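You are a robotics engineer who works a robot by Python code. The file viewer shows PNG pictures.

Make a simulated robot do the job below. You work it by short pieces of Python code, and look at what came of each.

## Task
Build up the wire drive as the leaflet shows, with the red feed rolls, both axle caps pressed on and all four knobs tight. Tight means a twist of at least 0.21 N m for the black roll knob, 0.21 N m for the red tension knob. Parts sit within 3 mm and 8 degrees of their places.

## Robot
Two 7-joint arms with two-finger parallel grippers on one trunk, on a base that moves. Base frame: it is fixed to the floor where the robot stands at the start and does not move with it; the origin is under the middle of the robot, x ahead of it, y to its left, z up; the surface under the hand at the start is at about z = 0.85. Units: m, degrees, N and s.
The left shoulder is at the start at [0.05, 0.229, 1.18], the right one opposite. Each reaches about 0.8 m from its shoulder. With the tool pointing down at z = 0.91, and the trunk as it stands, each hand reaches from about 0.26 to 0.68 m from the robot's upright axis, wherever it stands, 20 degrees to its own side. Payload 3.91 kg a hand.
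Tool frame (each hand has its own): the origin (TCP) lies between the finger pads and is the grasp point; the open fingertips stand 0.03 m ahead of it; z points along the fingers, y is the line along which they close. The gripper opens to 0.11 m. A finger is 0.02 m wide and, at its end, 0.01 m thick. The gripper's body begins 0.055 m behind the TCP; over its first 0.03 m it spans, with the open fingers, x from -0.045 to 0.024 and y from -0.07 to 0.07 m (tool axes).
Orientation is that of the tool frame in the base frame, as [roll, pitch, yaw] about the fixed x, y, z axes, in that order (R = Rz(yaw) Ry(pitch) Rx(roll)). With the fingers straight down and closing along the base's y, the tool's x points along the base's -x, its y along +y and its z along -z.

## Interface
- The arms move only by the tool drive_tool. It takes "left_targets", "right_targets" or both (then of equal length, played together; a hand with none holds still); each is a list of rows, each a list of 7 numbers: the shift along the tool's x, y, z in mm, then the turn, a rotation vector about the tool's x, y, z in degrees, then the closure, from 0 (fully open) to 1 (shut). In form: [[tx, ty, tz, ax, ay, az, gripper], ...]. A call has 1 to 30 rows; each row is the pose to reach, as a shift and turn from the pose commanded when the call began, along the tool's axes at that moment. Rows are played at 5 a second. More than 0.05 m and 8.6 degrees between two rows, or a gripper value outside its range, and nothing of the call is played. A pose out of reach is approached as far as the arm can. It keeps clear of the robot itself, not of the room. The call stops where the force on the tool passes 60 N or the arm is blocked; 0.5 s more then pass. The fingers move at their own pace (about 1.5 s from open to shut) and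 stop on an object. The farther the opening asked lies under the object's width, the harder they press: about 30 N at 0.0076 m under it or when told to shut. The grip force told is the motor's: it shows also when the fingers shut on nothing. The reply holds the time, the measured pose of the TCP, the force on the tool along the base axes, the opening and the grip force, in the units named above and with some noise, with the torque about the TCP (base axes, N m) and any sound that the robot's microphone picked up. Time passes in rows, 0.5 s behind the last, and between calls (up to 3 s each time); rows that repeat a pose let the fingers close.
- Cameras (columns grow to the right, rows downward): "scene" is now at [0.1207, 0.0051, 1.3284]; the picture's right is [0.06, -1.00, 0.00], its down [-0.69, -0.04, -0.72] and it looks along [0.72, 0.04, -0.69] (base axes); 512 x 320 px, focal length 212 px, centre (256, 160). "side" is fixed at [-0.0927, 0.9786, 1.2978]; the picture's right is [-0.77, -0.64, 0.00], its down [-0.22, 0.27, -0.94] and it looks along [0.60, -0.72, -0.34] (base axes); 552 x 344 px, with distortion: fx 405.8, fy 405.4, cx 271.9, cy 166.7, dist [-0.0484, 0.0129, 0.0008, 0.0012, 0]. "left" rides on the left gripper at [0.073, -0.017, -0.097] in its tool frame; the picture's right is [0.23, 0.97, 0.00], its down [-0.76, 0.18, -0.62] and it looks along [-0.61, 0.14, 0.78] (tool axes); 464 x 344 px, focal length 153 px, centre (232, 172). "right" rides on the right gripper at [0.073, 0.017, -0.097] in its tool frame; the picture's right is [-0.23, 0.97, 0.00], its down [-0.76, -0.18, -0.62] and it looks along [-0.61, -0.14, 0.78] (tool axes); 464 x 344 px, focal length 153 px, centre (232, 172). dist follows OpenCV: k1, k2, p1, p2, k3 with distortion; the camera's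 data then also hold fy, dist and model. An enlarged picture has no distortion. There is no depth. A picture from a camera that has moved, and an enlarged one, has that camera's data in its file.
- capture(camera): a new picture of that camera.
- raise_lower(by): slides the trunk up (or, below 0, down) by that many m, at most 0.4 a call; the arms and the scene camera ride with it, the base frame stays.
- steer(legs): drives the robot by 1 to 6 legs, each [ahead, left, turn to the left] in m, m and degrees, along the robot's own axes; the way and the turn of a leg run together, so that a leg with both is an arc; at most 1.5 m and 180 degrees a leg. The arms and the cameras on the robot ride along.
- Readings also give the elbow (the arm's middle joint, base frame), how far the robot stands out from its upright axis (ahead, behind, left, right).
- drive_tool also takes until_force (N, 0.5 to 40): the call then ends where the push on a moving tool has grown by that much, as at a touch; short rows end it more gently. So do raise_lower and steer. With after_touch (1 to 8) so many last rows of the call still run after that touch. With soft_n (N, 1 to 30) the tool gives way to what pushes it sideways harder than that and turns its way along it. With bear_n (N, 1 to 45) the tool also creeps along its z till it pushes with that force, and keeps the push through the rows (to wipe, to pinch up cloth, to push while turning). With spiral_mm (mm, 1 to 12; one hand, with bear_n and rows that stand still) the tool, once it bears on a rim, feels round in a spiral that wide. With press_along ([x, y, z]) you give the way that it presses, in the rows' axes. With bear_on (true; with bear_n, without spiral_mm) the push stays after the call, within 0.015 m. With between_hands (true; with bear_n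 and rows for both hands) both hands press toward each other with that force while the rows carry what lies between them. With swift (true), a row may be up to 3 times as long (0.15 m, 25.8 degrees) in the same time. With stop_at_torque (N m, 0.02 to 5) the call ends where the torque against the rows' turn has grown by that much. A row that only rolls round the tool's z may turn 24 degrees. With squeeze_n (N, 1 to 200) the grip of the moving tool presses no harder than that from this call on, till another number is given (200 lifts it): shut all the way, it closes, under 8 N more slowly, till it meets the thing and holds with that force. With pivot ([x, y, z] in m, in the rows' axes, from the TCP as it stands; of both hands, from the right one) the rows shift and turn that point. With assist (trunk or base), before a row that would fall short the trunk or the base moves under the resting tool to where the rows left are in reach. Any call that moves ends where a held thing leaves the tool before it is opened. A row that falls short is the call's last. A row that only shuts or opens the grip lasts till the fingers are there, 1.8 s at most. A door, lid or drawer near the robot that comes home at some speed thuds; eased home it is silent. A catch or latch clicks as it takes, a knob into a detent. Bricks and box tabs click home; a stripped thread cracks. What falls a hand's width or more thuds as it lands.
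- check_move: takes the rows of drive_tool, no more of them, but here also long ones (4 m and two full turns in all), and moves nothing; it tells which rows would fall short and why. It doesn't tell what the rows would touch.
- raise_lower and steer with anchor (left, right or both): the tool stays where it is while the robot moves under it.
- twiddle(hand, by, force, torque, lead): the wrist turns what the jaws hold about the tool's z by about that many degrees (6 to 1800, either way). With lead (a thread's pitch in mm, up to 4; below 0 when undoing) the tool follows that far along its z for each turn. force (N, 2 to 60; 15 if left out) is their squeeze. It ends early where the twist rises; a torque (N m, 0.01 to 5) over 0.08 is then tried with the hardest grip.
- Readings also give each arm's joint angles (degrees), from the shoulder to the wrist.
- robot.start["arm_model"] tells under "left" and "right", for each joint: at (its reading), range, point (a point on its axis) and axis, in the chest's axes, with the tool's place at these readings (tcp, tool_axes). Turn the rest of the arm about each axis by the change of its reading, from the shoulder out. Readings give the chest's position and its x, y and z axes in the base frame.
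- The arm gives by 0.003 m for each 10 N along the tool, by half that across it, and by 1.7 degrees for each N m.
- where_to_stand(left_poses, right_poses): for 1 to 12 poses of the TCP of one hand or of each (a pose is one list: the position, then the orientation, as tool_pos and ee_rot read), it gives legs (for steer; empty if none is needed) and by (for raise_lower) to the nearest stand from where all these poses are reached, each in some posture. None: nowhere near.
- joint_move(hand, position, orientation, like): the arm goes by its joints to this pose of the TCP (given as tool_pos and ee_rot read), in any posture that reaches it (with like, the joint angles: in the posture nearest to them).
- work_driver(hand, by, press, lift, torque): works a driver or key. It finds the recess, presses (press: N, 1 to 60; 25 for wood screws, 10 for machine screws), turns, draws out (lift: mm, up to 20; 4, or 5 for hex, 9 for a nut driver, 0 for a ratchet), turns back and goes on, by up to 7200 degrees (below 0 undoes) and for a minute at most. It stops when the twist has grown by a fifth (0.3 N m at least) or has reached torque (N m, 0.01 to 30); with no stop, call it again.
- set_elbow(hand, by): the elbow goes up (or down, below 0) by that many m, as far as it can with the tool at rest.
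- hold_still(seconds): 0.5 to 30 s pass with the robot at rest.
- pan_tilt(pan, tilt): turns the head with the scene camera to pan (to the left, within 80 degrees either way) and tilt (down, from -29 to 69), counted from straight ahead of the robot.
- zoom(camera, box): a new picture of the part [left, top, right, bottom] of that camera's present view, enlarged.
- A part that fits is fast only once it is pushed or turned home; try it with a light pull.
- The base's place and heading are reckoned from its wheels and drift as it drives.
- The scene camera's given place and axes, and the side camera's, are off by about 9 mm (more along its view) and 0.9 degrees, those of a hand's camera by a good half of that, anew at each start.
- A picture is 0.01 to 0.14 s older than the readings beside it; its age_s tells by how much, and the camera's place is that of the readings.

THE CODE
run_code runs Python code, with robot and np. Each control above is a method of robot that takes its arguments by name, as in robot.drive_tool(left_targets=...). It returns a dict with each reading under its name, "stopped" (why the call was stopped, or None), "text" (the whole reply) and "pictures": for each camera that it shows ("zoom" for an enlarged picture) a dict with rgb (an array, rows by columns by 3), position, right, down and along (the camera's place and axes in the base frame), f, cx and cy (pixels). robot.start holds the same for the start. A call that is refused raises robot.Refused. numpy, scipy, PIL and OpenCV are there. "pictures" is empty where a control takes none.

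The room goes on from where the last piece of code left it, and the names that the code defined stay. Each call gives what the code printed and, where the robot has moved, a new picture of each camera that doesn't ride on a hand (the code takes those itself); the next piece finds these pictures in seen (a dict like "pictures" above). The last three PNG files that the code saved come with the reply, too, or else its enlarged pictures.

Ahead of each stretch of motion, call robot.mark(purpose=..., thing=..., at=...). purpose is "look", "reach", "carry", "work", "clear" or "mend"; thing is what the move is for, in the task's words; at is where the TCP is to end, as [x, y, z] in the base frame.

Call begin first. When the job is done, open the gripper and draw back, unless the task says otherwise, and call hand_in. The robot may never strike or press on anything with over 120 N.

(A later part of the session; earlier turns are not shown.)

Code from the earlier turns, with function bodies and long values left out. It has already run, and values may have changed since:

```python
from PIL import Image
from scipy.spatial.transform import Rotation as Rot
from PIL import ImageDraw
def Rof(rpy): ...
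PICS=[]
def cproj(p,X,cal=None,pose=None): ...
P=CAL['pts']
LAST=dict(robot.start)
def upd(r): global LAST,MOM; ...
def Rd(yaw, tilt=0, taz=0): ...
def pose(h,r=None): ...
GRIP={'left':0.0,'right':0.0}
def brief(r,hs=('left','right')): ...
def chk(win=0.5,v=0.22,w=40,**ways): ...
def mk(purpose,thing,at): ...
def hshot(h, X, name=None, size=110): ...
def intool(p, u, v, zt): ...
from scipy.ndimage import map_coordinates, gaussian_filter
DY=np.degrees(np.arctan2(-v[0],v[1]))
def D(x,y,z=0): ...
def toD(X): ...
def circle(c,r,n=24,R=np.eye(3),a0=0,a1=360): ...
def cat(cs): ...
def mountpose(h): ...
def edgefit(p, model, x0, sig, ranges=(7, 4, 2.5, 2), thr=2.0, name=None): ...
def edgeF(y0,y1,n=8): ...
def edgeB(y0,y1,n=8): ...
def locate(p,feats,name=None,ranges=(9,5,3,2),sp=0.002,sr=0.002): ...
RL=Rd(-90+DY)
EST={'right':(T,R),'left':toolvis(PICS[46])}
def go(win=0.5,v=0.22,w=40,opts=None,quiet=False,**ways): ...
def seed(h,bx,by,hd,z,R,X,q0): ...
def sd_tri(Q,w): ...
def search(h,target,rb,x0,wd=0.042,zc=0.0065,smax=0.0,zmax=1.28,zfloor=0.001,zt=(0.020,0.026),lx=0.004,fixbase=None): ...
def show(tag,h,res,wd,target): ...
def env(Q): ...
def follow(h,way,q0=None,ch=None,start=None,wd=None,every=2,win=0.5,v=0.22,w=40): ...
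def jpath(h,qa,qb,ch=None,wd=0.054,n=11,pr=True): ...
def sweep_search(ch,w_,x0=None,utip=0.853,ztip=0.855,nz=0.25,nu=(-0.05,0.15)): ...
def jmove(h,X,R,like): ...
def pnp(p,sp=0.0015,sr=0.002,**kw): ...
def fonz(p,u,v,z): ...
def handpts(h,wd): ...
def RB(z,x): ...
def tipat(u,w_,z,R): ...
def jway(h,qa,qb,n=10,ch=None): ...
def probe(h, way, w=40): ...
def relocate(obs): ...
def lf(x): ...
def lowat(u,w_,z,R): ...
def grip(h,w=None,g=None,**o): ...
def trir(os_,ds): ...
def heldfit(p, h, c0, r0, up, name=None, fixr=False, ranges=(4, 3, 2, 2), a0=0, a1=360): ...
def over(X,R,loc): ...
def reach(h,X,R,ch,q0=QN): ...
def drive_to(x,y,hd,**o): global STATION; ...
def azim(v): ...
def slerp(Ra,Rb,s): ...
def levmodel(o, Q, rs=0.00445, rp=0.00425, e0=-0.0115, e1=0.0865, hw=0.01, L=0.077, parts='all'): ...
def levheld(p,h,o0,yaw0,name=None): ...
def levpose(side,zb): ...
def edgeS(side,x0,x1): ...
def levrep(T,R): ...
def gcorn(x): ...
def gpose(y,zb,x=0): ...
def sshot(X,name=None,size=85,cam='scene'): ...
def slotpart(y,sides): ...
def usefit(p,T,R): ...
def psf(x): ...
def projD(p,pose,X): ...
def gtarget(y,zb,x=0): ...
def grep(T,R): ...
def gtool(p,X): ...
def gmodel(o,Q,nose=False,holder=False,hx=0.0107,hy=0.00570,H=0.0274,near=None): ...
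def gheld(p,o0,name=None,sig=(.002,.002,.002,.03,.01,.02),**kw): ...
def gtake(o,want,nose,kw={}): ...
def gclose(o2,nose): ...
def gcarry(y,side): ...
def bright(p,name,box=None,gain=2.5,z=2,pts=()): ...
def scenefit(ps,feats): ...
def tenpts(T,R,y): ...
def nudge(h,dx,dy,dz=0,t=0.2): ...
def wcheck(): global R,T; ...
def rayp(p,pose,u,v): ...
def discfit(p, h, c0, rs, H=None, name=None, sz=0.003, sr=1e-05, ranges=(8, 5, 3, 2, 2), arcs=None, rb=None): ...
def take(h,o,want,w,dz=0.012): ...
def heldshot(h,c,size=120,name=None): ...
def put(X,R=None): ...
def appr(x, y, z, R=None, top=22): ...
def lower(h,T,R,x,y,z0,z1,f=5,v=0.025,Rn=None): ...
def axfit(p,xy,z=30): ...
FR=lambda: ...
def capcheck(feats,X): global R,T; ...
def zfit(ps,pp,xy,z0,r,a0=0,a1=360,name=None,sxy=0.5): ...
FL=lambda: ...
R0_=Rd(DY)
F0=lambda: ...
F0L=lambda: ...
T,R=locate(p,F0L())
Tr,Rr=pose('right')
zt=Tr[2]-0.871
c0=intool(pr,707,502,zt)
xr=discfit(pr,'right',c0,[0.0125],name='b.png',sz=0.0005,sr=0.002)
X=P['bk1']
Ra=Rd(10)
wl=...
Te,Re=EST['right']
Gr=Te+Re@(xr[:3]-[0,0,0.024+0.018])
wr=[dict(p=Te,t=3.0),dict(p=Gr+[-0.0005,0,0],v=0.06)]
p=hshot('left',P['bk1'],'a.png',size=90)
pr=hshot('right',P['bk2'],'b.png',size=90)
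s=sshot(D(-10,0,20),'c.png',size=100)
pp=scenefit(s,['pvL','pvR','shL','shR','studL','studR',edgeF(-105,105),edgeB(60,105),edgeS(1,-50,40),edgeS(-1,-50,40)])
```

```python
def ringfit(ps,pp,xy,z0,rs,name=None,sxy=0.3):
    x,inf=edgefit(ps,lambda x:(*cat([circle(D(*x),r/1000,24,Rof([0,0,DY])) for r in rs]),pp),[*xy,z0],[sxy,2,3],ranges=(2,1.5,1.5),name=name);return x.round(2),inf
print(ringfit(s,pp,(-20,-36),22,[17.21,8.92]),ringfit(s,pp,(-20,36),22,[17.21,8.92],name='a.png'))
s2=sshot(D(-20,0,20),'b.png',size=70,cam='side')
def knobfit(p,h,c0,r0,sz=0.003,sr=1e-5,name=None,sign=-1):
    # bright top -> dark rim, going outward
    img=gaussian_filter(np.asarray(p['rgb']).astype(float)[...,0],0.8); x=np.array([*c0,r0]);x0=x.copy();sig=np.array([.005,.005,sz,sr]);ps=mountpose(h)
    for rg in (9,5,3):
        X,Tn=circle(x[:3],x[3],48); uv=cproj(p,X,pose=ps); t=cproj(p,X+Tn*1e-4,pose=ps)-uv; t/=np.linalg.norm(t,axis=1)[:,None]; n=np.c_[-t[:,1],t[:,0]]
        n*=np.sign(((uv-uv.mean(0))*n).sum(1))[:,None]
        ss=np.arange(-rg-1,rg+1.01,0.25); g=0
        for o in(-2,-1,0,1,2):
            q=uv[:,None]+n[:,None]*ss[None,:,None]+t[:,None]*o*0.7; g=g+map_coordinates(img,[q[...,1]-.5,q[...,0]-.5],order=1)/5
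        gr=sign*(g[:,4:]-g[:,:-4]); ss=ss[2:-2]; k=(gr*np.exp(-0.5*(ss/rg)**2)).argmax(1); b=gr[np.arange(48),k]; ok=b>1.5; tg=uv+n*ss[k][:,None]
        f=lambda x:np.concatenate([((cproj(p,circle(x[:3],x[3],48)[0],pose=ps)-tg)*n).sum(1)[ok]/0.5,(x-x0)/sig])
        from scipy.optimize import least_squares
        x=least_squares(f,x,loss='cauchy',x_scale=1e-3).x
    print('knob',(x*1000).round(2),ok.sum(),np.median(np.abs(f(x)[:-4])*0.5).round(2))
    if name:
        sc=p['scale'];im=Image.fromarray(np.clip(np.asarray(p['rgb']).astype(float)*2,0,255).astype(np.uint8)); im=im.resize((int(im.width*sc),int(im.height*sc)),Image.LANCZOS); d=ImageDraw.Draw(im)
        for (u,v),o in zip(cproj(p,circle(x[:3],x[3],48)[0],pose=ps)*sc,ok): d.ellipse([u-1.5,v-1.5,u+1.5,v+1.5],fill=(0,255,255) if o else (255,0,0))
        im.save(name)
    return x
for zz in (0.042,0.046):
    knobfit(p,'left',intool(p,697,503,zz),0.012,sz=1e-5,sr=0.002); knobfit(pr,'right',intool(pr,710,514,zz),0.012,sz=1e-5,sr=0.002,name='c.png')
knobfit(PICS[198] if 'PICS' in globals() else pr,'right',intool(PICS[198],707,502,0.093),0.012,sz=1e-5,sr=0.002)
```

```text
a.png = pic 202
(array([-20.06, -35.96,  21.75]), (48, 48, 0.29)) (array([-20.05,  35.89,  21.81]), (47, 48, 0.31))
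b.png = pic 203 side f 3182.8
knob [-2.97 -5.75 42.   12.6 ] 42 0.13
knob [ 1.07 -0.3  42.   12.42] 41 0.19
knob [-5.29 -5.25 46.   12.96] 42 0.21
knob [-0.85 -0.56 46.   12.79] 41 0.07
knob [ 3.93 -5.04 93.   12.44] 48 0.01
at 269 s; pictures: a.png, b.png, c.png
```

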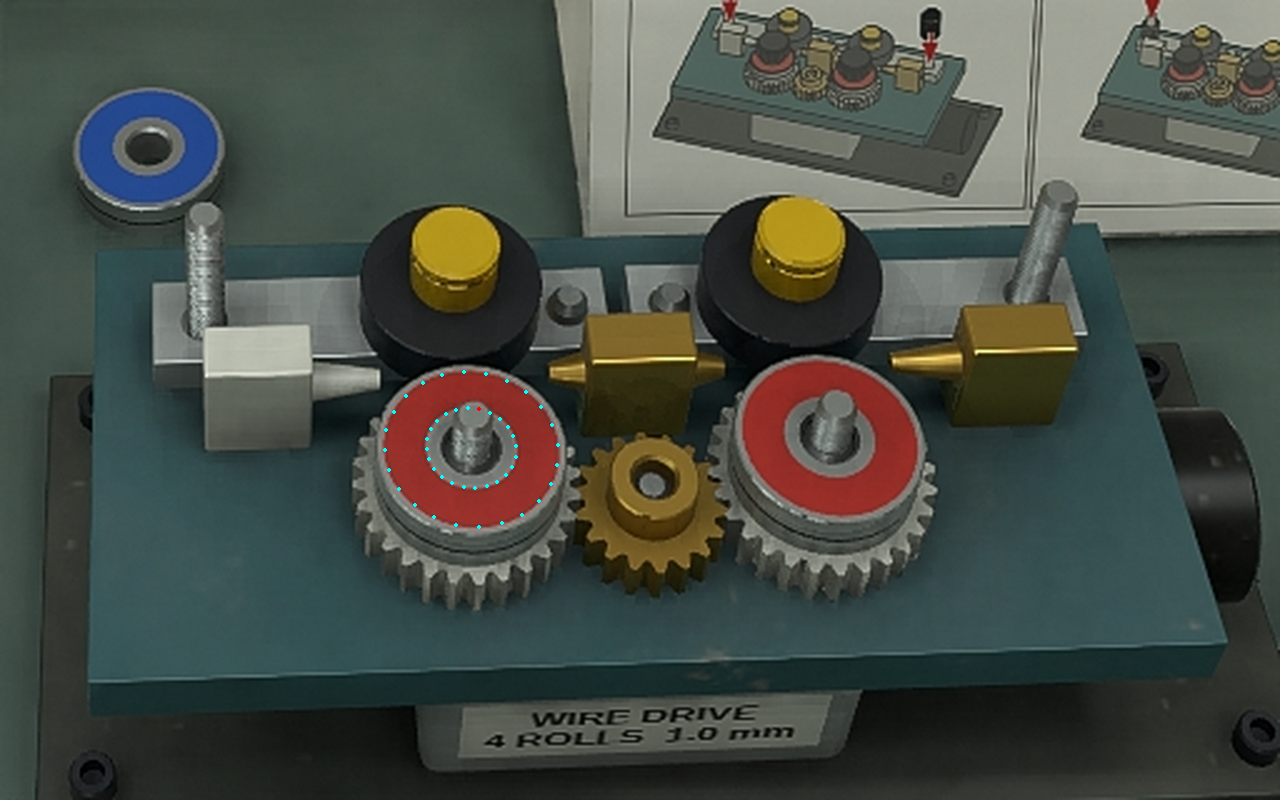

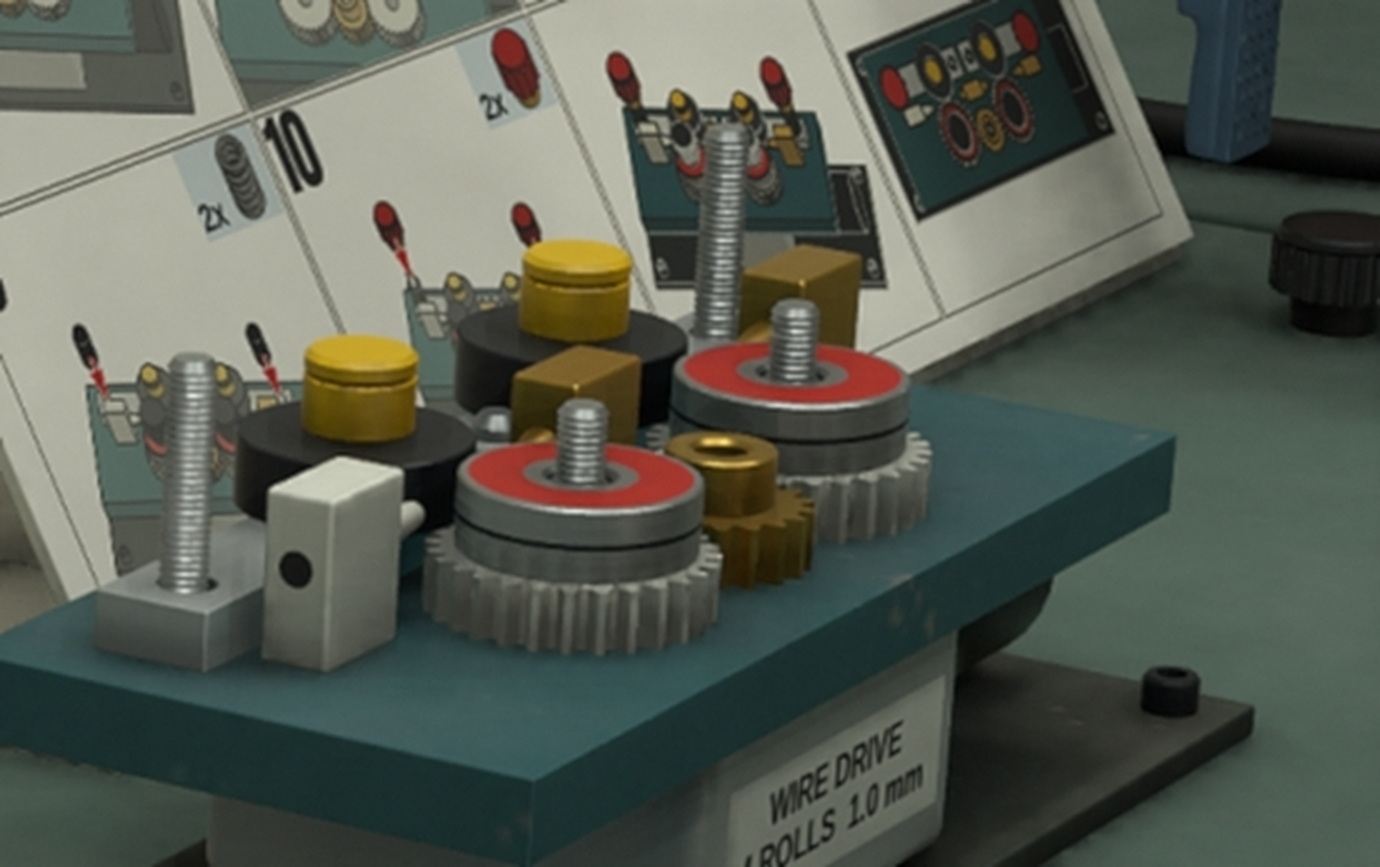

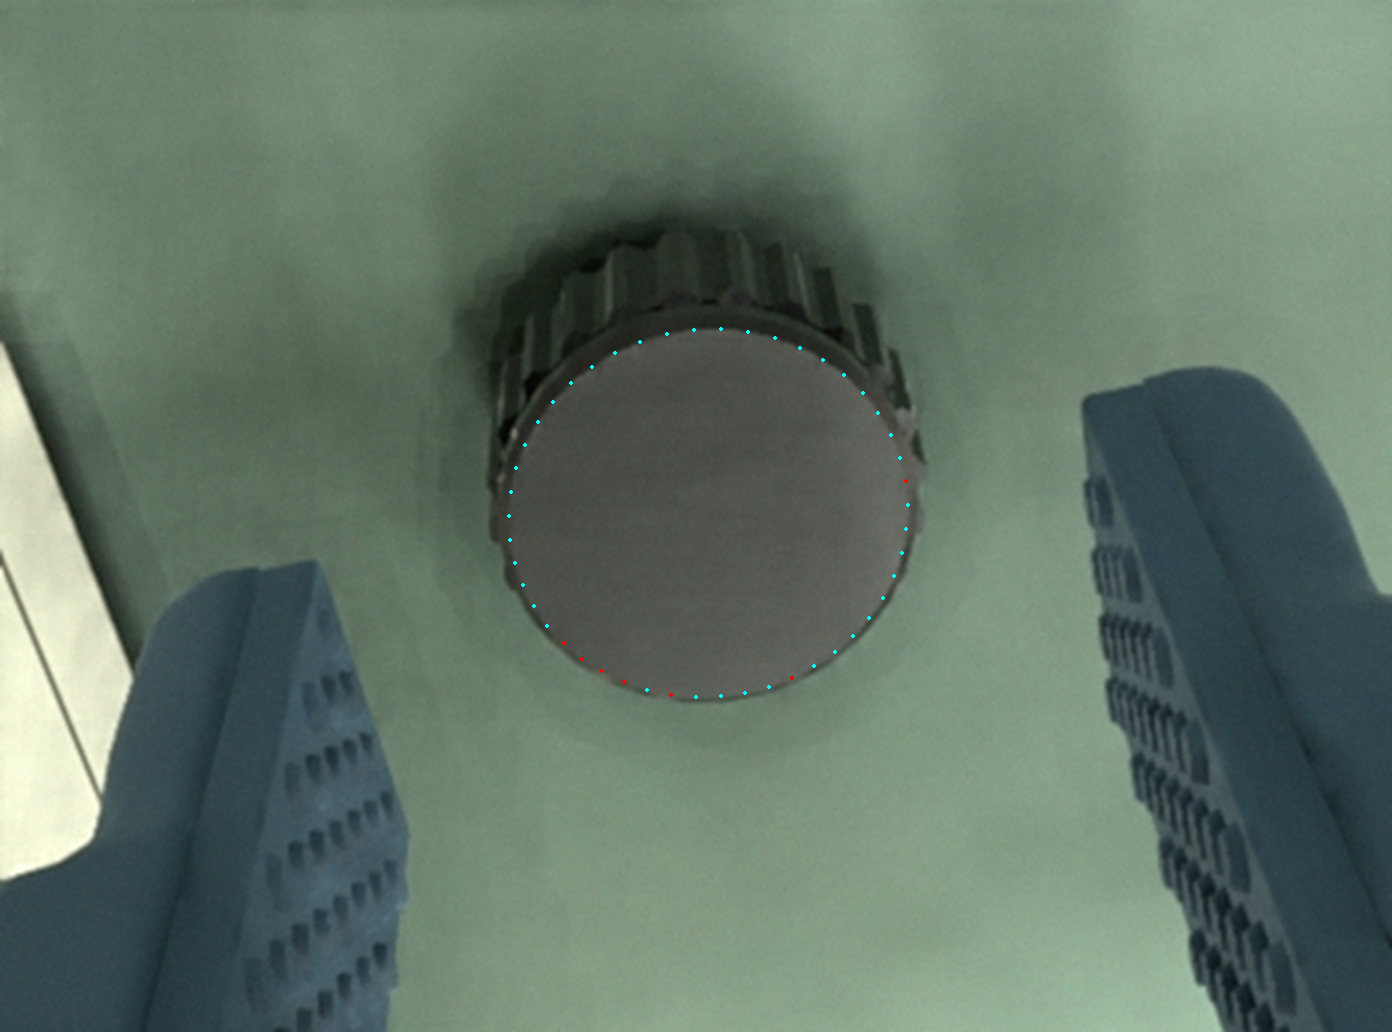

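```python
RK=0.01244
xl=knobfit(p,'left',intool(p,697,503,0.040),RK); xr=knobfit(pr,'right',intool(pr,710,514,0.042),RK)
want=np.array([0,0,0.0238])
ways={}
for h,o,adj in (('left',xl[:3],[0.0005,0,0]),('right',xr[:3],[-0.0003,0,0])):
    Tl,Rl=EST[h]; G=Tl+Rl@(o+adj-want)
    ways[h]=[dict(p=G+[0,0,0.009],w=0.038,t=0.25),dict(p=G,t=0.25)]
r=go(quiet=True,win=0.3,**ways)
r=upd(robot.drive_tool(left_targets=[[0,0,0,0,0,0,1.0]],right_targets=[[0,0,0,0,0,0,1.0]])); GRIP['left']=GRIP['right']=1
brief(r)
p=heldshot('left',[0,0,0.024],90); pr=heldshot('right',[0,0,0.024],90)
xl=knobfit(p,'left',want,RK,name='a.png'); xr=knobfit(pr,'right',want,RK,name='b.png')
```

```text
knob [-1.97 -5.96 40.27 12.44] 42 0.21
knob [ 1.   -0.31 42.12 12.44] 41 0.04
t 271.0 stopped: None
  left [402.1 656.2 895.2] [179.8  -0.1   9.8] F [0.2, -0.7, -0.5] M [0.03, 0.02, 0.01] w 0.0266 gf 30.3 q [50.4, 84.7, -85.6, 58.1, -72.4, 58.8, -21.5] elb [0.1938, 0.5001, 1.2328]
  right [ 580.9 -503.7  895.3] [179.9  -0.1 -88. ] F [0.4, 0.4, -0.8] M [0.01, 0.01, -0.01] w 0.0269 gf 29.8 q [53.4, 57.9, -65.8, 66.2, 75.8, -75.8, -86.5] elb [0.2844, -0.5209, 1.1628]
  * left_mean force : [0.51, 0.23, -0.01]
  * right_mean force : [-0.3, -0.43, 0.11]
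  * left joints allow a turn about the tool's z of : [150.0, -190.0]
  * right joints allow a turn about the tool's z of : [260.0, -80.0]
  * stops so far : 1
knob [ 1.05  0.07 23.84 12.44] 37 0.2
knob [ 0.04  0.08 23.14 12.44] 38 0.24
at 271 s; pictures: scene, side, a.png, b.png
```

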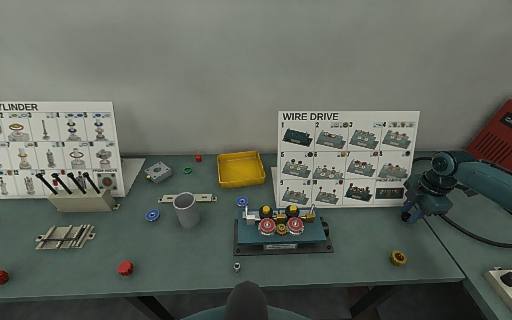

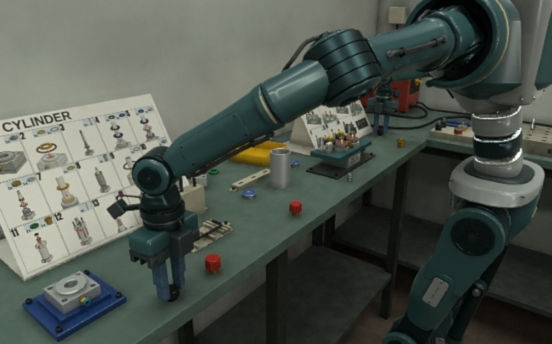

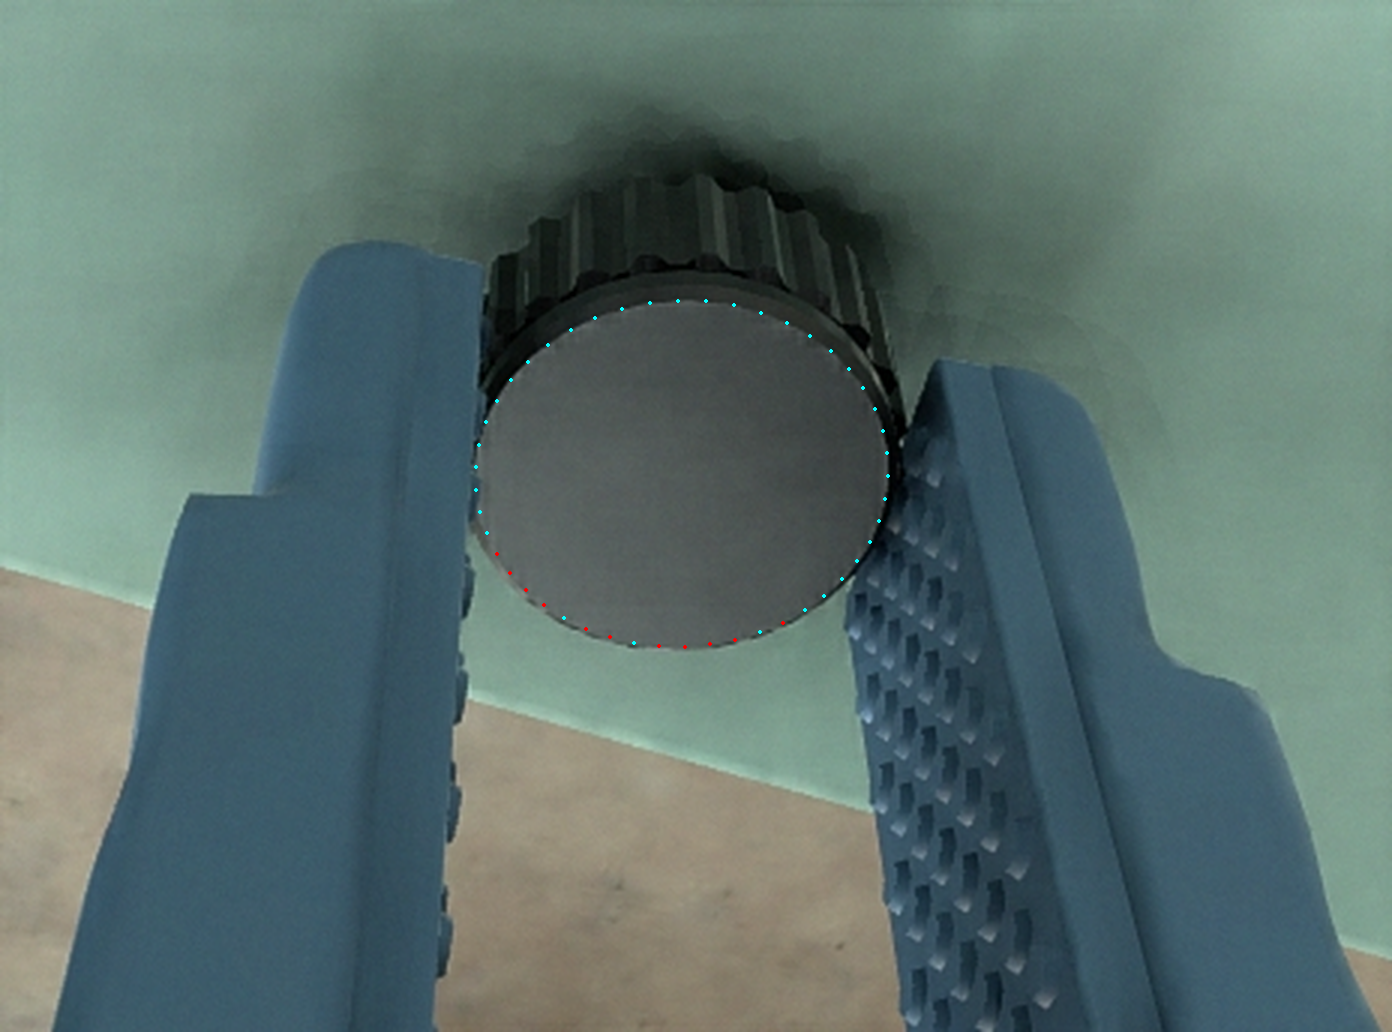

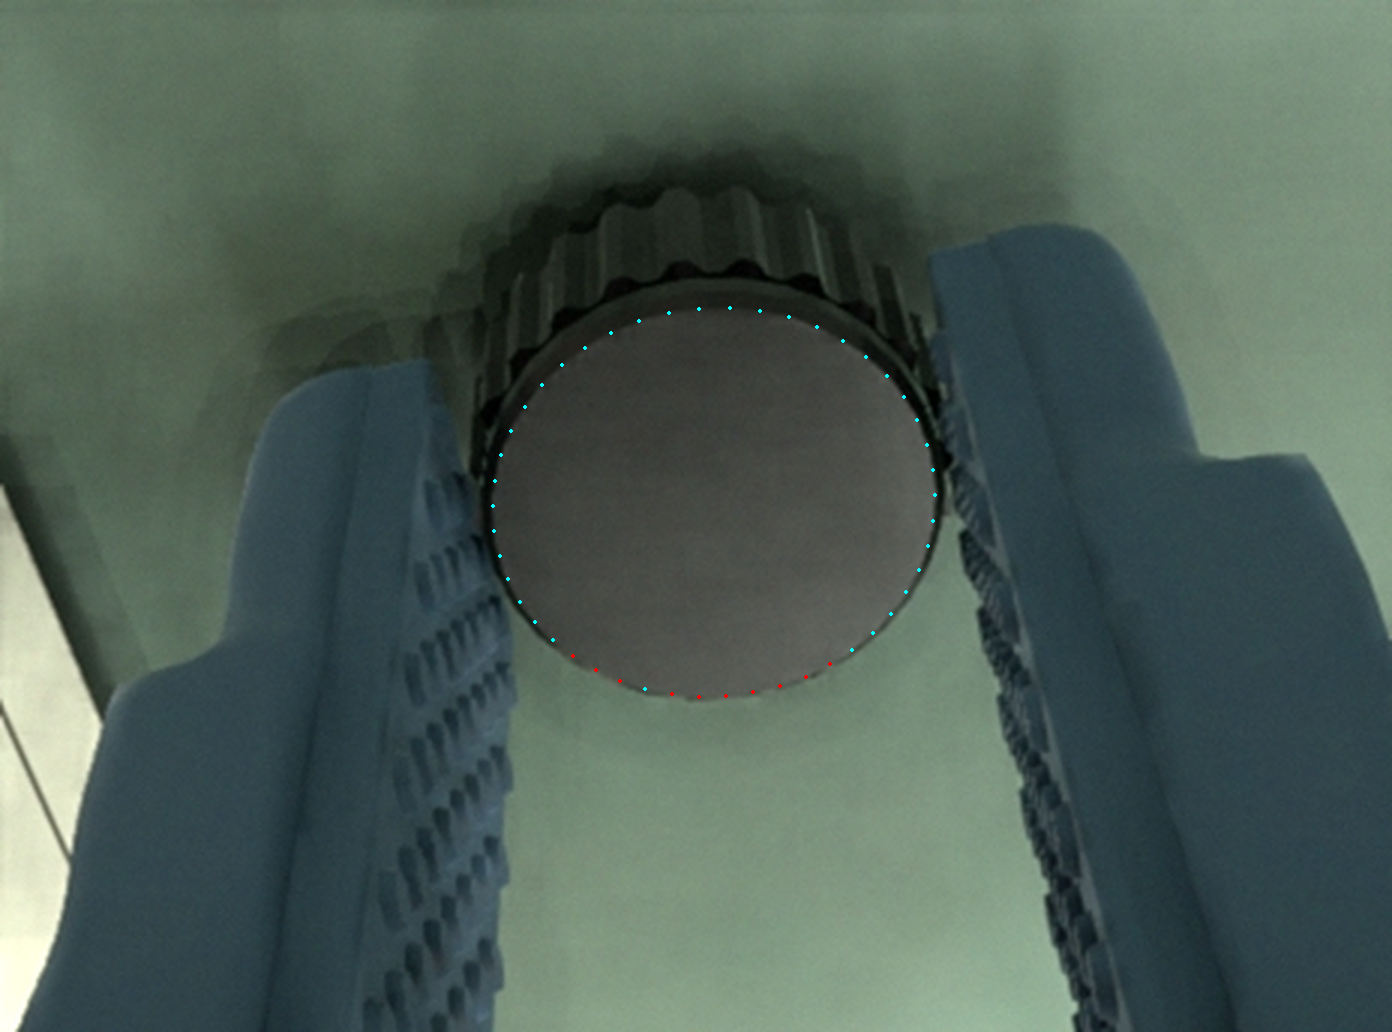

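```python
FK={'left':xl[:3]+[0,0,0.020],'right':xr[:3]+[0,0,0.020]}
FOOT=FK['right']
Tr,_=EST['right']; Tl,_=EST['left']
wr=[dict(p=Tr+[-0.003,0.003,0.03],v=0.12),dict(p=np.array([0.54,-0.40,0.99])),dict(p=np.array([0.522,-0.28,1.02]),R=RL),dict(p=put(D(-17,-44,58))),dict(p=put(D(-18.5,-38.5,43)),v=0.09),dict(p=put(D(-19.2,-37.2,36.5)),v=0.035)]
wl=[dict(p=Tl+[0,-0.002,0.035],v=0.12),dict(p=np.array([0.41,0.58,0.975])),dict(p=np.array([0.465,0.16,1.02]),R=R0_)]
mk('carry','black roll knob',put(D(-20,-36,31)))
chk(left=wl,right=wr)
r=go(left=wl,right=wr)
pr=hshot('right',D(-15,-50,25),'a.png',size=190)
```

```text
16 rows: every row is in reach
left reading - command [-0.4  2.7  0.2] 
right reading - command [ 2.9 -0.6  1.1] 
t 274.5 stopped: None
  left [ 464.6  162.7 1020.2] [179.8   0.3   2.4] F [0.9, -0.1, -1.2] M [-0.01, 0.04, 0.0] w 0.0266 gf 29.8 q [65.2, 52.7, -72.9, 123.5, -103.6, 95.4, 70.7] elb [0.3419, 0.4216, 1.1868]
  right [ 516.  -144.5  993.3] [179.8   0.3 -87.4] F [0.3, 1.2, 0.2] M [-0.02, 0.01, 0.0] w 0.0268 gf 29.4 q [61.5, 32.9, -70.5, 106.5, 68.2, -99.1, -25.2] elb [0.3804, -0.423, 1.1463]
  * left joints allow a turn about the tool's z of : [240.0, -100.0]
  * right joints allow a turn about the tool's z of : [200.0, -150.0]
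  * stops so far : 1
a.png = pic 206 right f 373.7
at 275 s; pictures: scene, side, a.png
```

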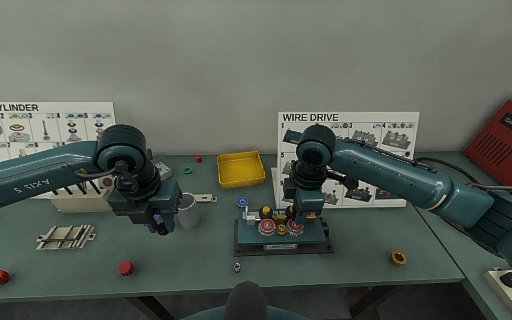

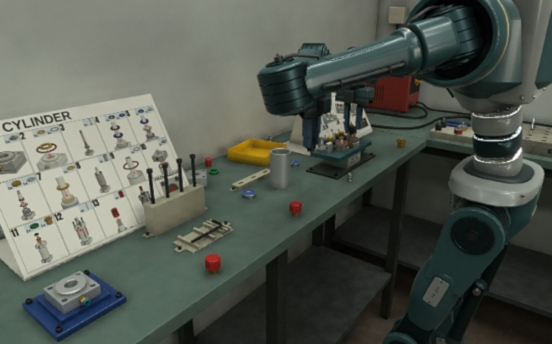

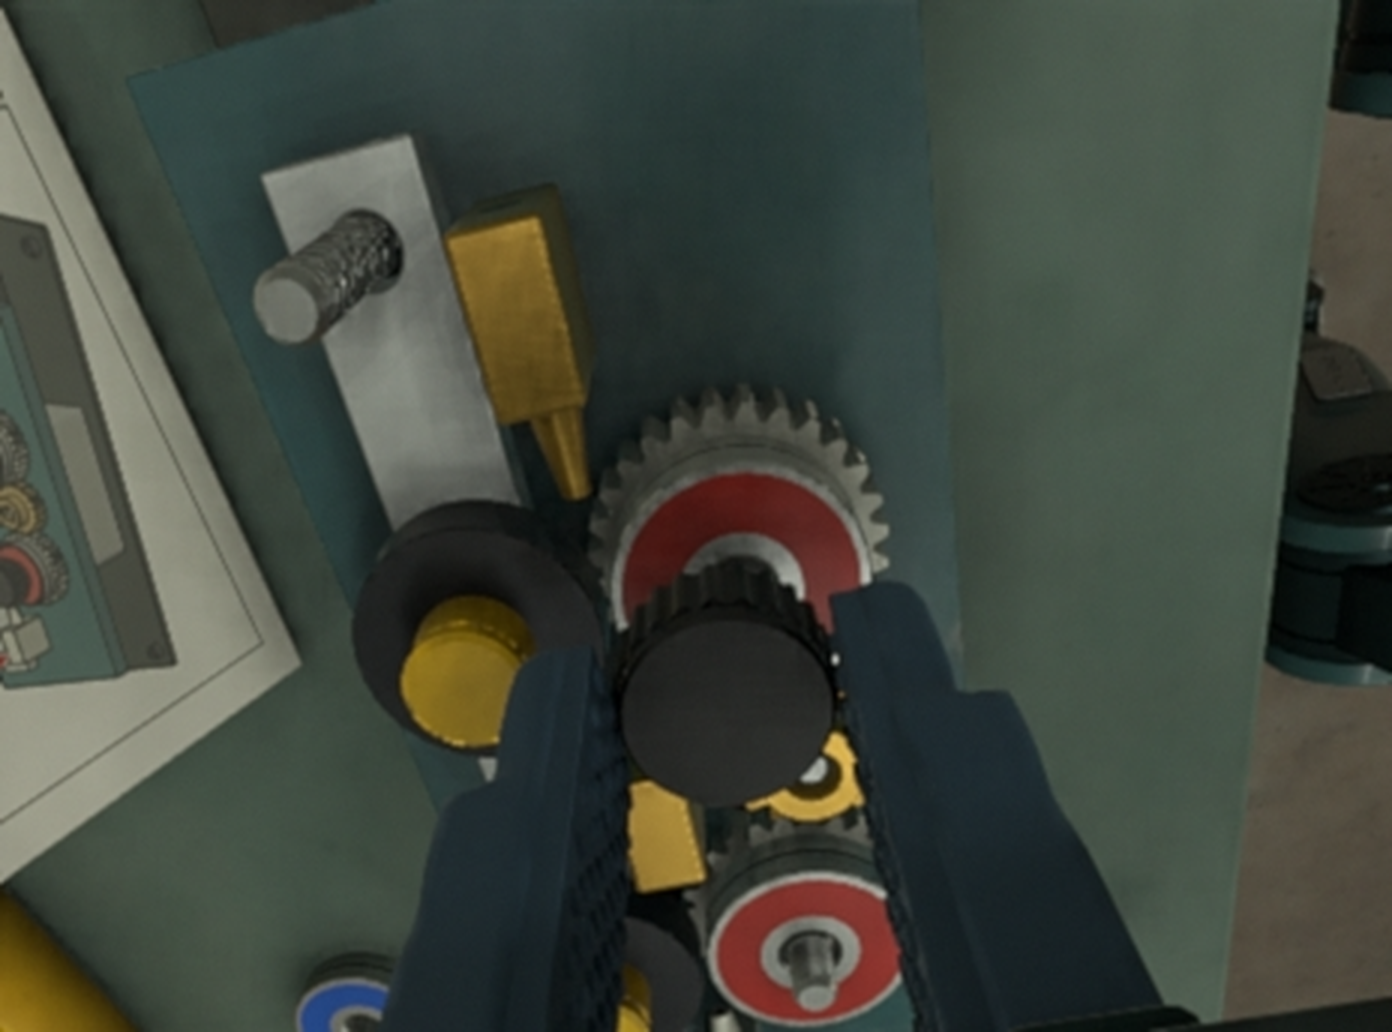

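```python
FKR=lambda:['studR','shL','pin',edgeF(-108,-45),edgeB(-108,-45),edgeS(-1,20,42)]
T,R=locate(pr,FKR(),name='a.png')
xr=knobfit(pr,'right',xr[:3],RK)
print(toD(T+R@FOOT), Rot.from_matrix(R).as_euler('xyz',degrees=True))
s=sshot(D(-20,-36,35),'b.png',size=85)
```

```text
a.png = pic 206
locate: shift [-1.32  0.62 -0.82] rot [-0.06 -0.02  0.05] (65, 74, 0.29)
knob [ 0.27  0.13 22.48 12.44] 40 0.13
[-16.8759 -37.2334  38.7496] [179.8926   0.271  -87.501 ]
b.png = pic 207 scene f 1276.0
at 275 s; pictures: a.png, b.png
```

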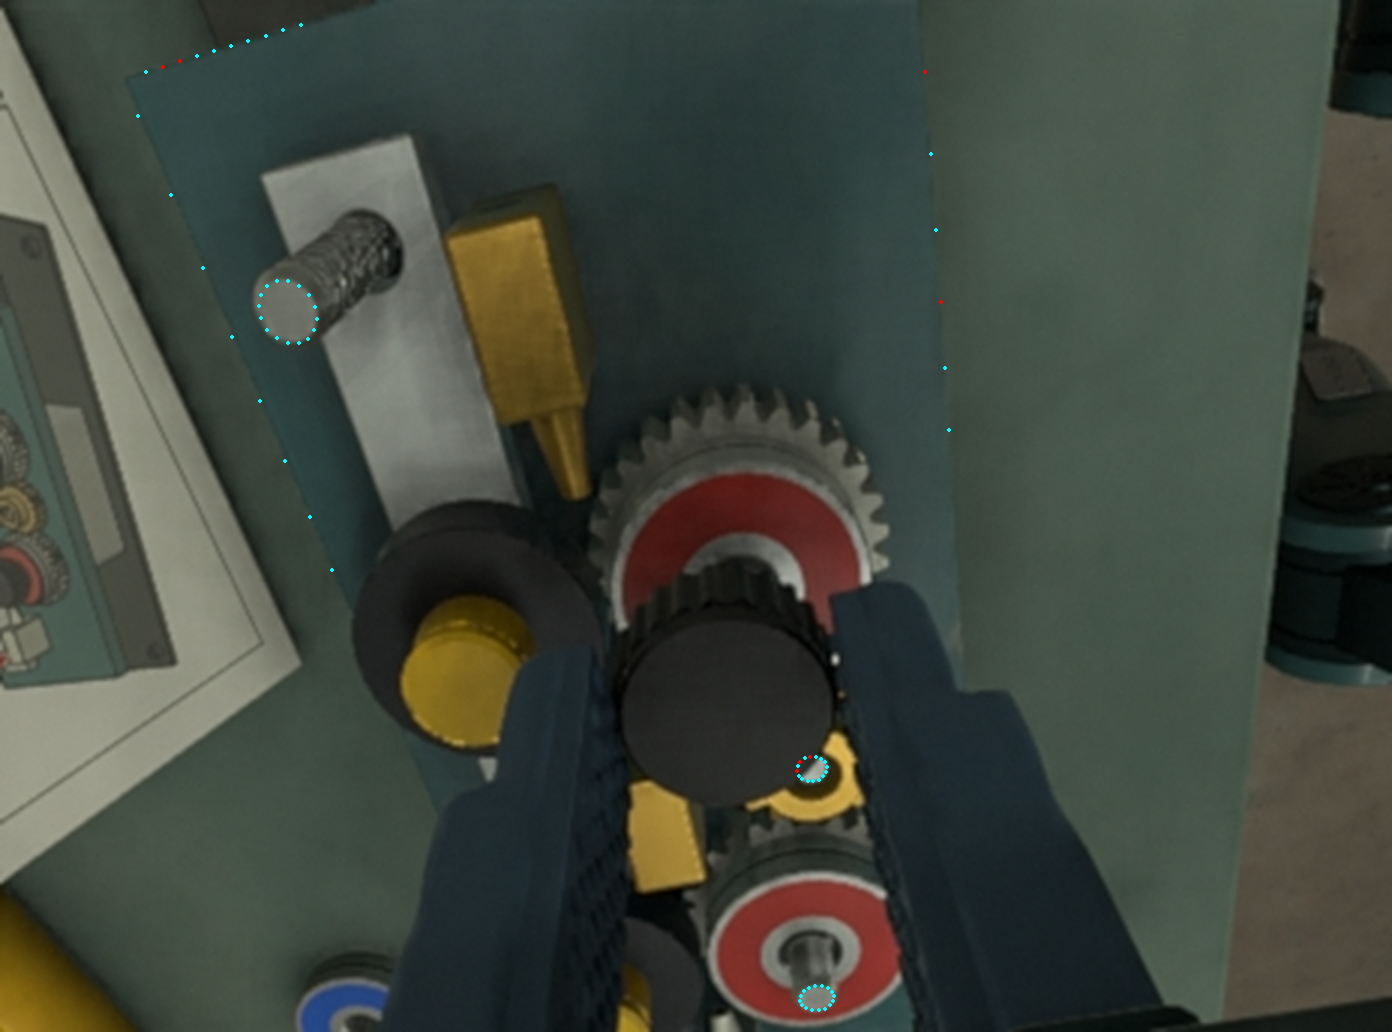

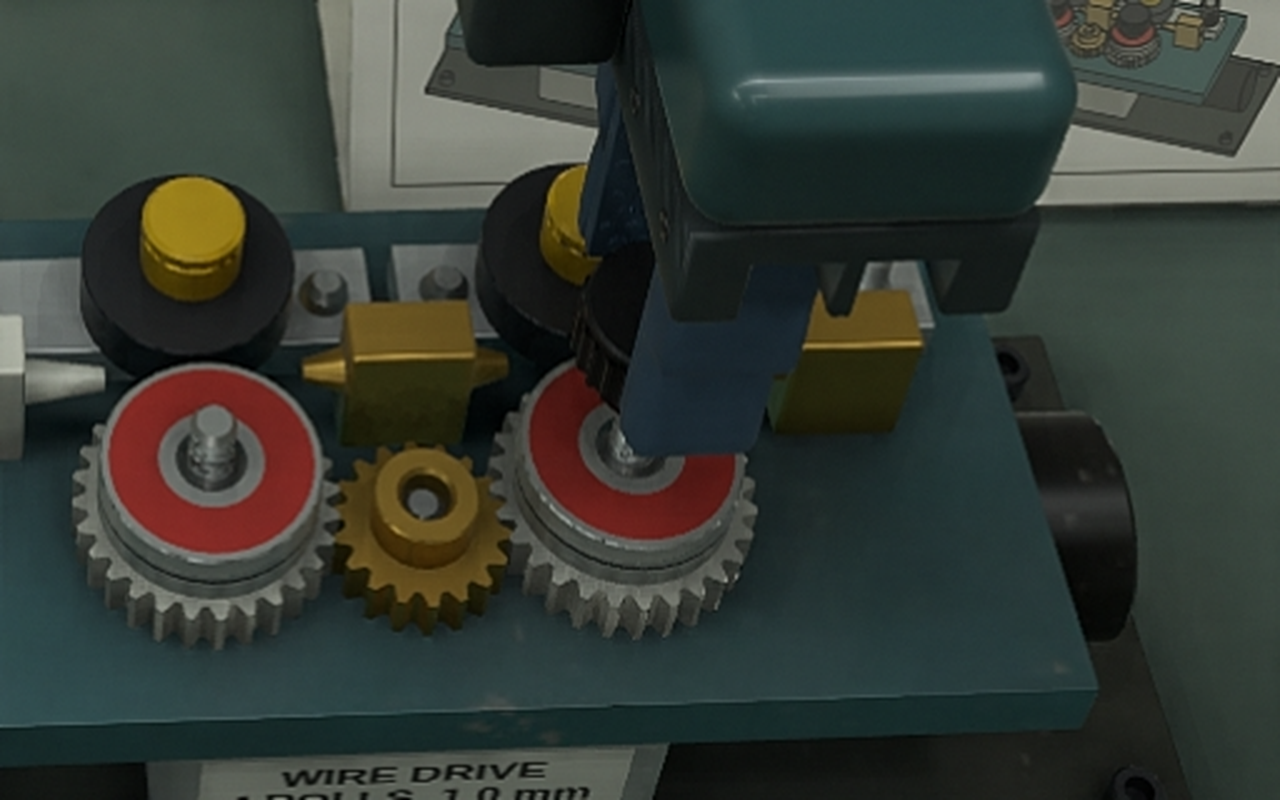

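```python
FOOT=np.array([0.00015,0.0001,0.0429])
EST['right']=(T,R)
r=go(win=0.2,quiet=True,right=[dict(p=put(D(-19.9,-36.1,35.6)),R=RL,t=0.35)])
pr=hshot('right',D(-15,-50,25),'a.png',size=190)
T,R=locate(pr,FKR()+[circle(D(-20,-36,21.9),0.01721,10,Rof([0,0,DY]),-160,-20)],name='a.png')
print(toD(T+R@FOOT), Rot.from_matrix(R).as_euler('xyz',degrees=True))
```

```text
a.png = pic 208 right f 373.7
a.png = pic 208
locate: shift [-0.26  0.91  0.19] rot [-0.04 -0.02  0.04] (73, 84, 0.28)
[-19.2832 -36.1921  34.6222] [179.9161  -0.2422 -87.995 ]
at 276 s; pictures: scene, side, a.png
```

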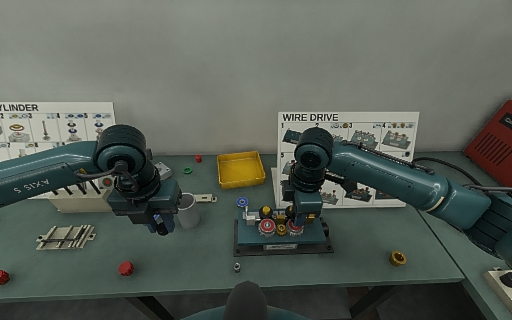

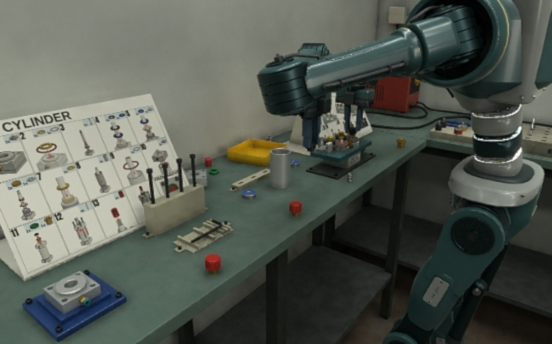

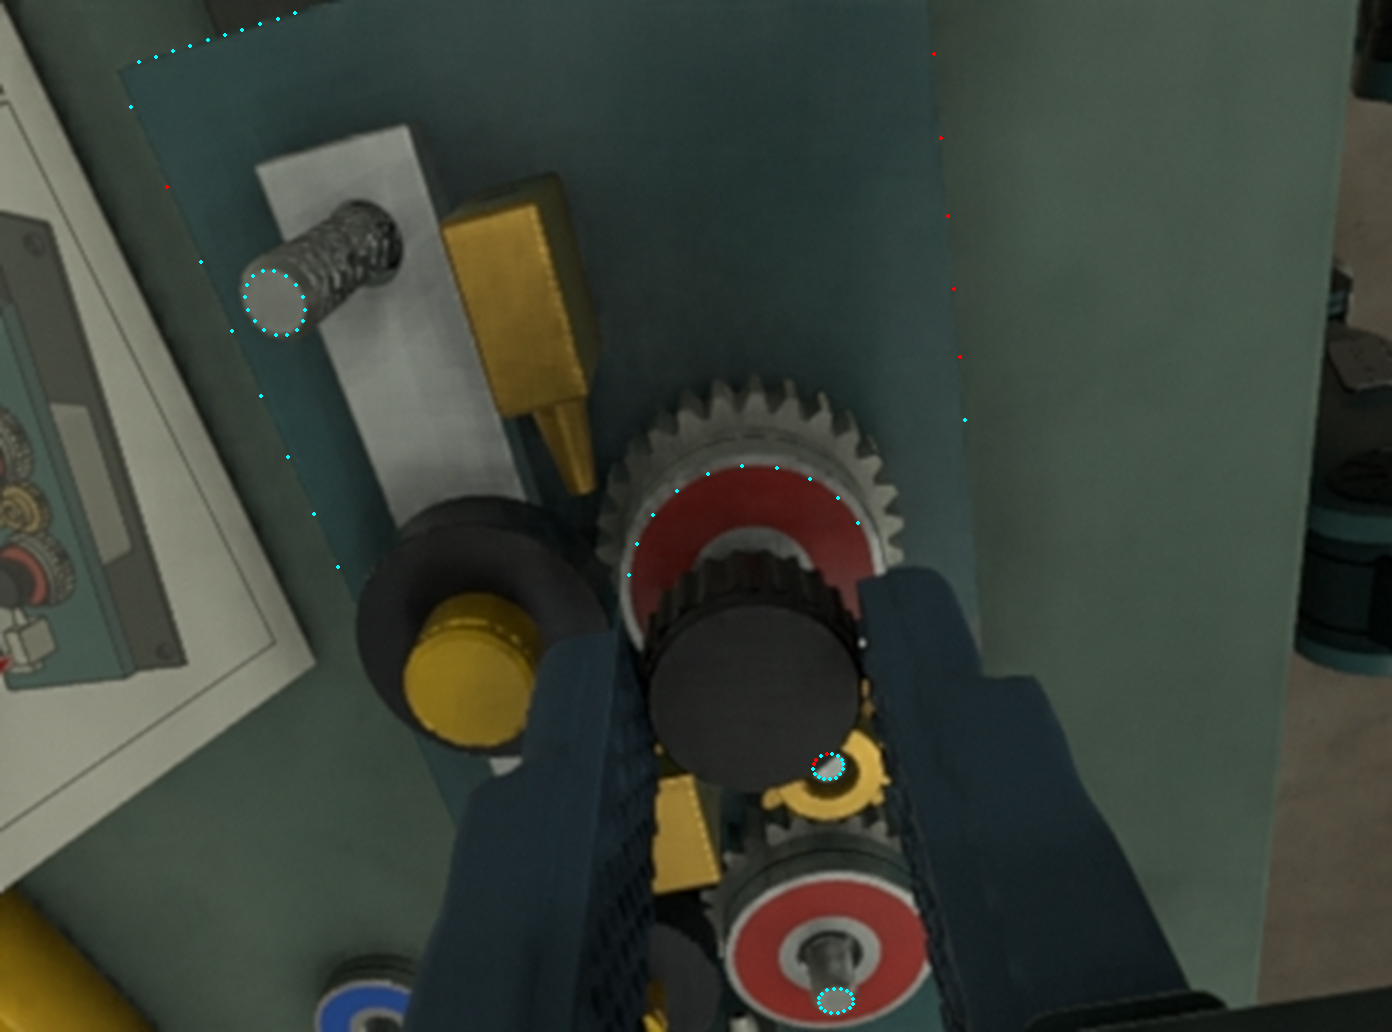

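```python
EST['right']=(T,R)
r=go(win=0.2,opts=dict(until_force=4),right=[dict(p=put(D(-20,-36.05,34.2),R),t=0.2),dict(p=put(D(-20,-36.05,23),R),v=0.012)])
pr=hshot('right',D(-15,-50,25),'a.png',size=190)
FKR2=lambda:['studR','shL',edgeF(-108,-45),edgeB(-108,-45),edgeS(-1,20,42),circle(D(-20,-36,21.9),0.01721,10,Rof([0,0,DY]),-150,-30),circle(D(-20,36,21.9),0.01721,10,Rof([0,0,DY]),-120,30)]
T,R=locate(pr,FKR2(),name='a.png')
xr=knobfit(pr,'right',xr[:3],RK)
print(toD(T+R@FOOT), Rot.from_matrix(R).as_euler('xyz',degrees=True))
```

```text
right reading - command [ 0.5 -1.2  3.9] (took the reading)
t 277.3 stopped: stopped in row 6 (right hand): the force on the tool changed by as much as was asked; the commanded pose now lies on the row's line, as far along as the tool got
  right [ 512.9 -143.7  982.4] [179.9  -0.3 -87.9] F [1.9, 0.3, 0.3] M [0.03, -0.03, -0.02] w 0.0266 gf 30.1 q [60.4, 32.7, -71.3, 106.7, 66.7, -98.5, -24.2] elb [0.3774, -0.417, 1.1407]
  * right joints allow a turn about the tool's z of : [200.0, -150.0]
  * stops so far : 1
  * stopped in row 6 (right hand) : the force on the tool changed by as much as was asked; the commanded pose now lies on the row's line, as far along as the tool got
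a.png = pic 209 right f 373.7
a.png = pic 209
locate: shift [0.96 1.22 0.02] rot [-0.04 -0.04  0.03] (69, 78, 0.21)
knob [ 0.37  0.05 22.5  12.44] 40 0.13
[-20.1358 -36.3778  28.2618] [179.9599  -0.1628 -88.0494]
at 277 s; pictures: scene, side, a.png
```

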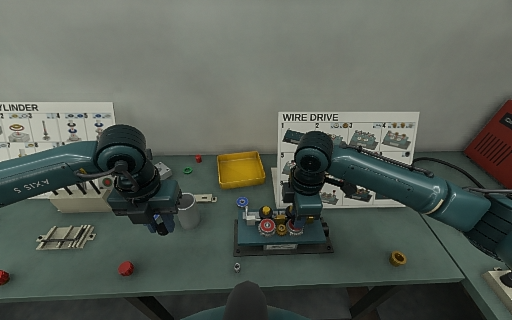

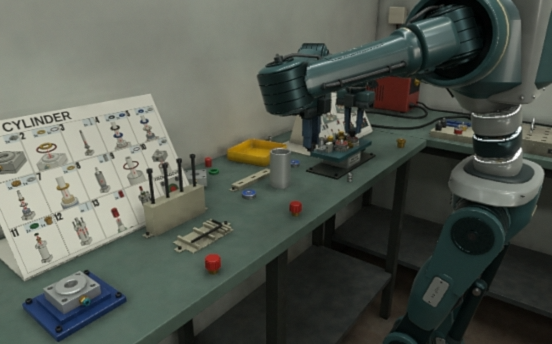

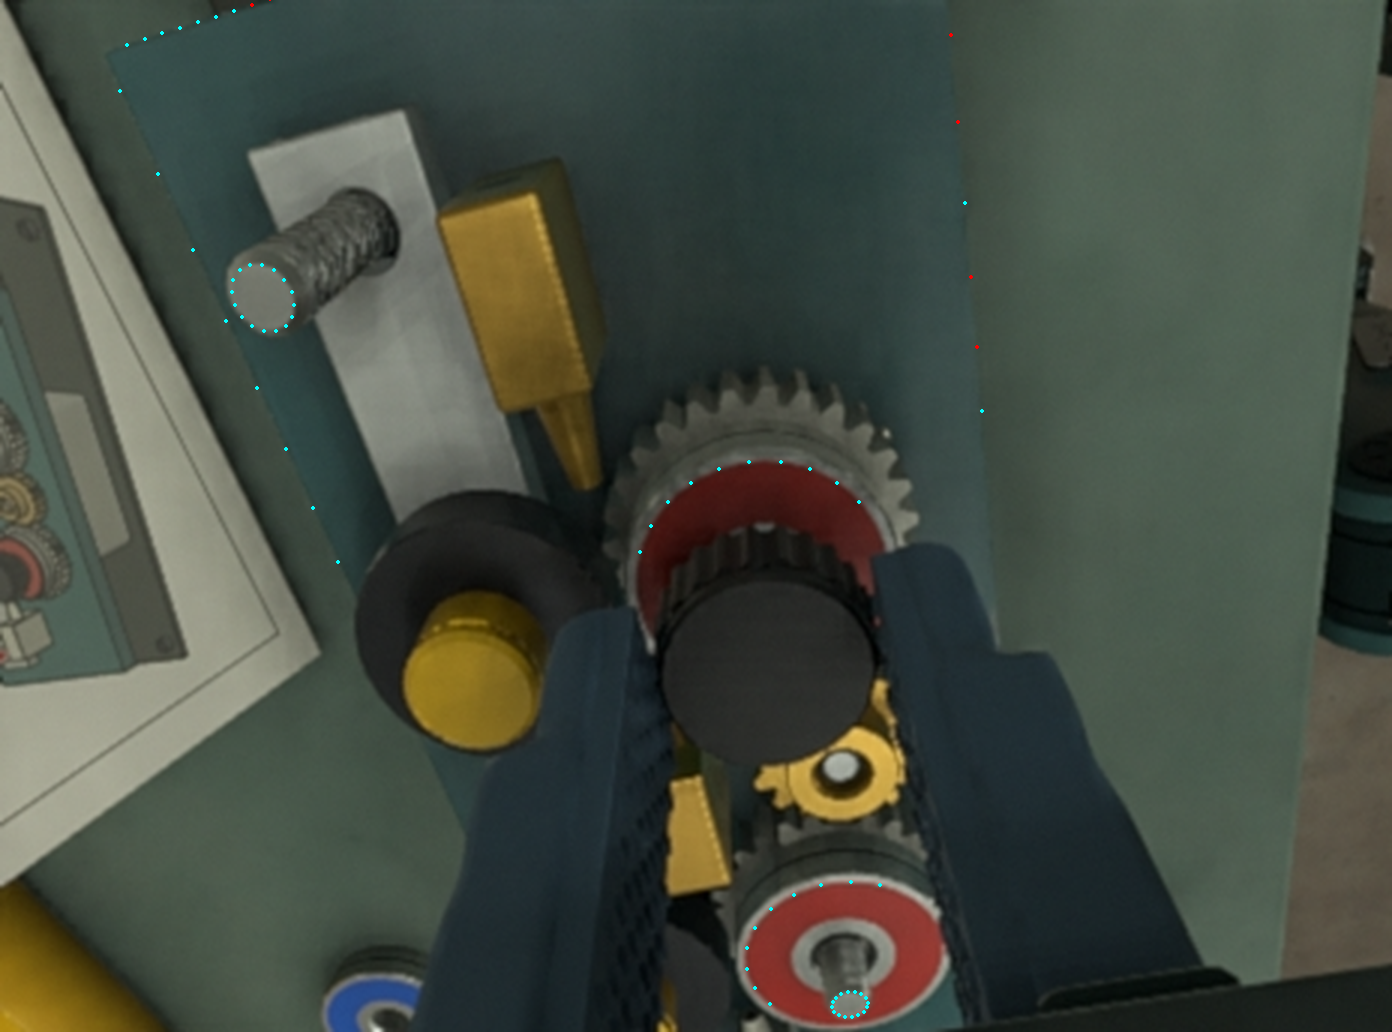

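```python
mk('work','black roll knob',put(D(-20,-36,22)))
r=upd(robot.twiddle(hand='right',by=720,force=15,torque=0.3,lead=1.25))
print(r['text'])
EST['right']=pose('right')
pr=hshot('right',D(-20,-36,35),'a.png',size=190)
s=sshot(D(-20,-36,35),'b.png',size=85)
s2=sshot(D(-20,-36,30),'c.png',size=70,cam='side')
```

```text
clock: 314.0
left_tool_pos: [0.4652, 0.1543, 1.0201]
left_ee_rot: [179.8, 0.3, 1.8]
left_wrist_force: [-0.8, -0.1, 0.4]
left_mean force: [-0.11, 0.36, -0.02]
left_torque: [-0.02, 0.0, 0.0]
left_grip_width: 0.0266
left_finger_force: 30.0
left_joint angles: [65.1, 52.7, -72.9, 123.4, -103.7, 95.3, 70.6]
left_elbow: [0.3396, 0.426, 1.1859]
right_tool_pos: [0.5095, -0.1518, 0.9807]
right_ee_rot: [179.9, 0.9, 91.6]
right_wrist_force: [-0.4, 0.3, 0.0]
right_mean force: [-0.43, 0.15, -0.07]
right_torque: [0.01, 0.04, -0.01]
right_grip_width: 0.0421
right_finger_force: 0.1
right_joint angles: [41.4, 22.7, -47.9, 106.6, 48.2, -115.3, 144.7]
right_elbow: [0.3434, -0.3718, 1.0582]
trunk travel left (down, up): [-0.486, 0.017]
robot x, y, heading: [0.0943, -0.0333, -0.8]
stands out: [0.473, 0.295, 0.529, 0.404]
chest position: [0.0954, -0.0343, 1.2671]
chest axes: [[0.9999, -0.0162, 0.0], [0.0162, 0.9999, 0.0], [0.0, 0.0, 1.0]]
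head pan, tilt: [-0.1, 42.1]
stops so far: 1
fingers rolled: 720.0
strokes: 5
a.png = pic 210 right f 373.7
b.png = pic 211 scene f 1276.0
c.png = pic 212 side f 3182.8
at 314 s; pictures: scene, side, a.png, b.png, c.png
```

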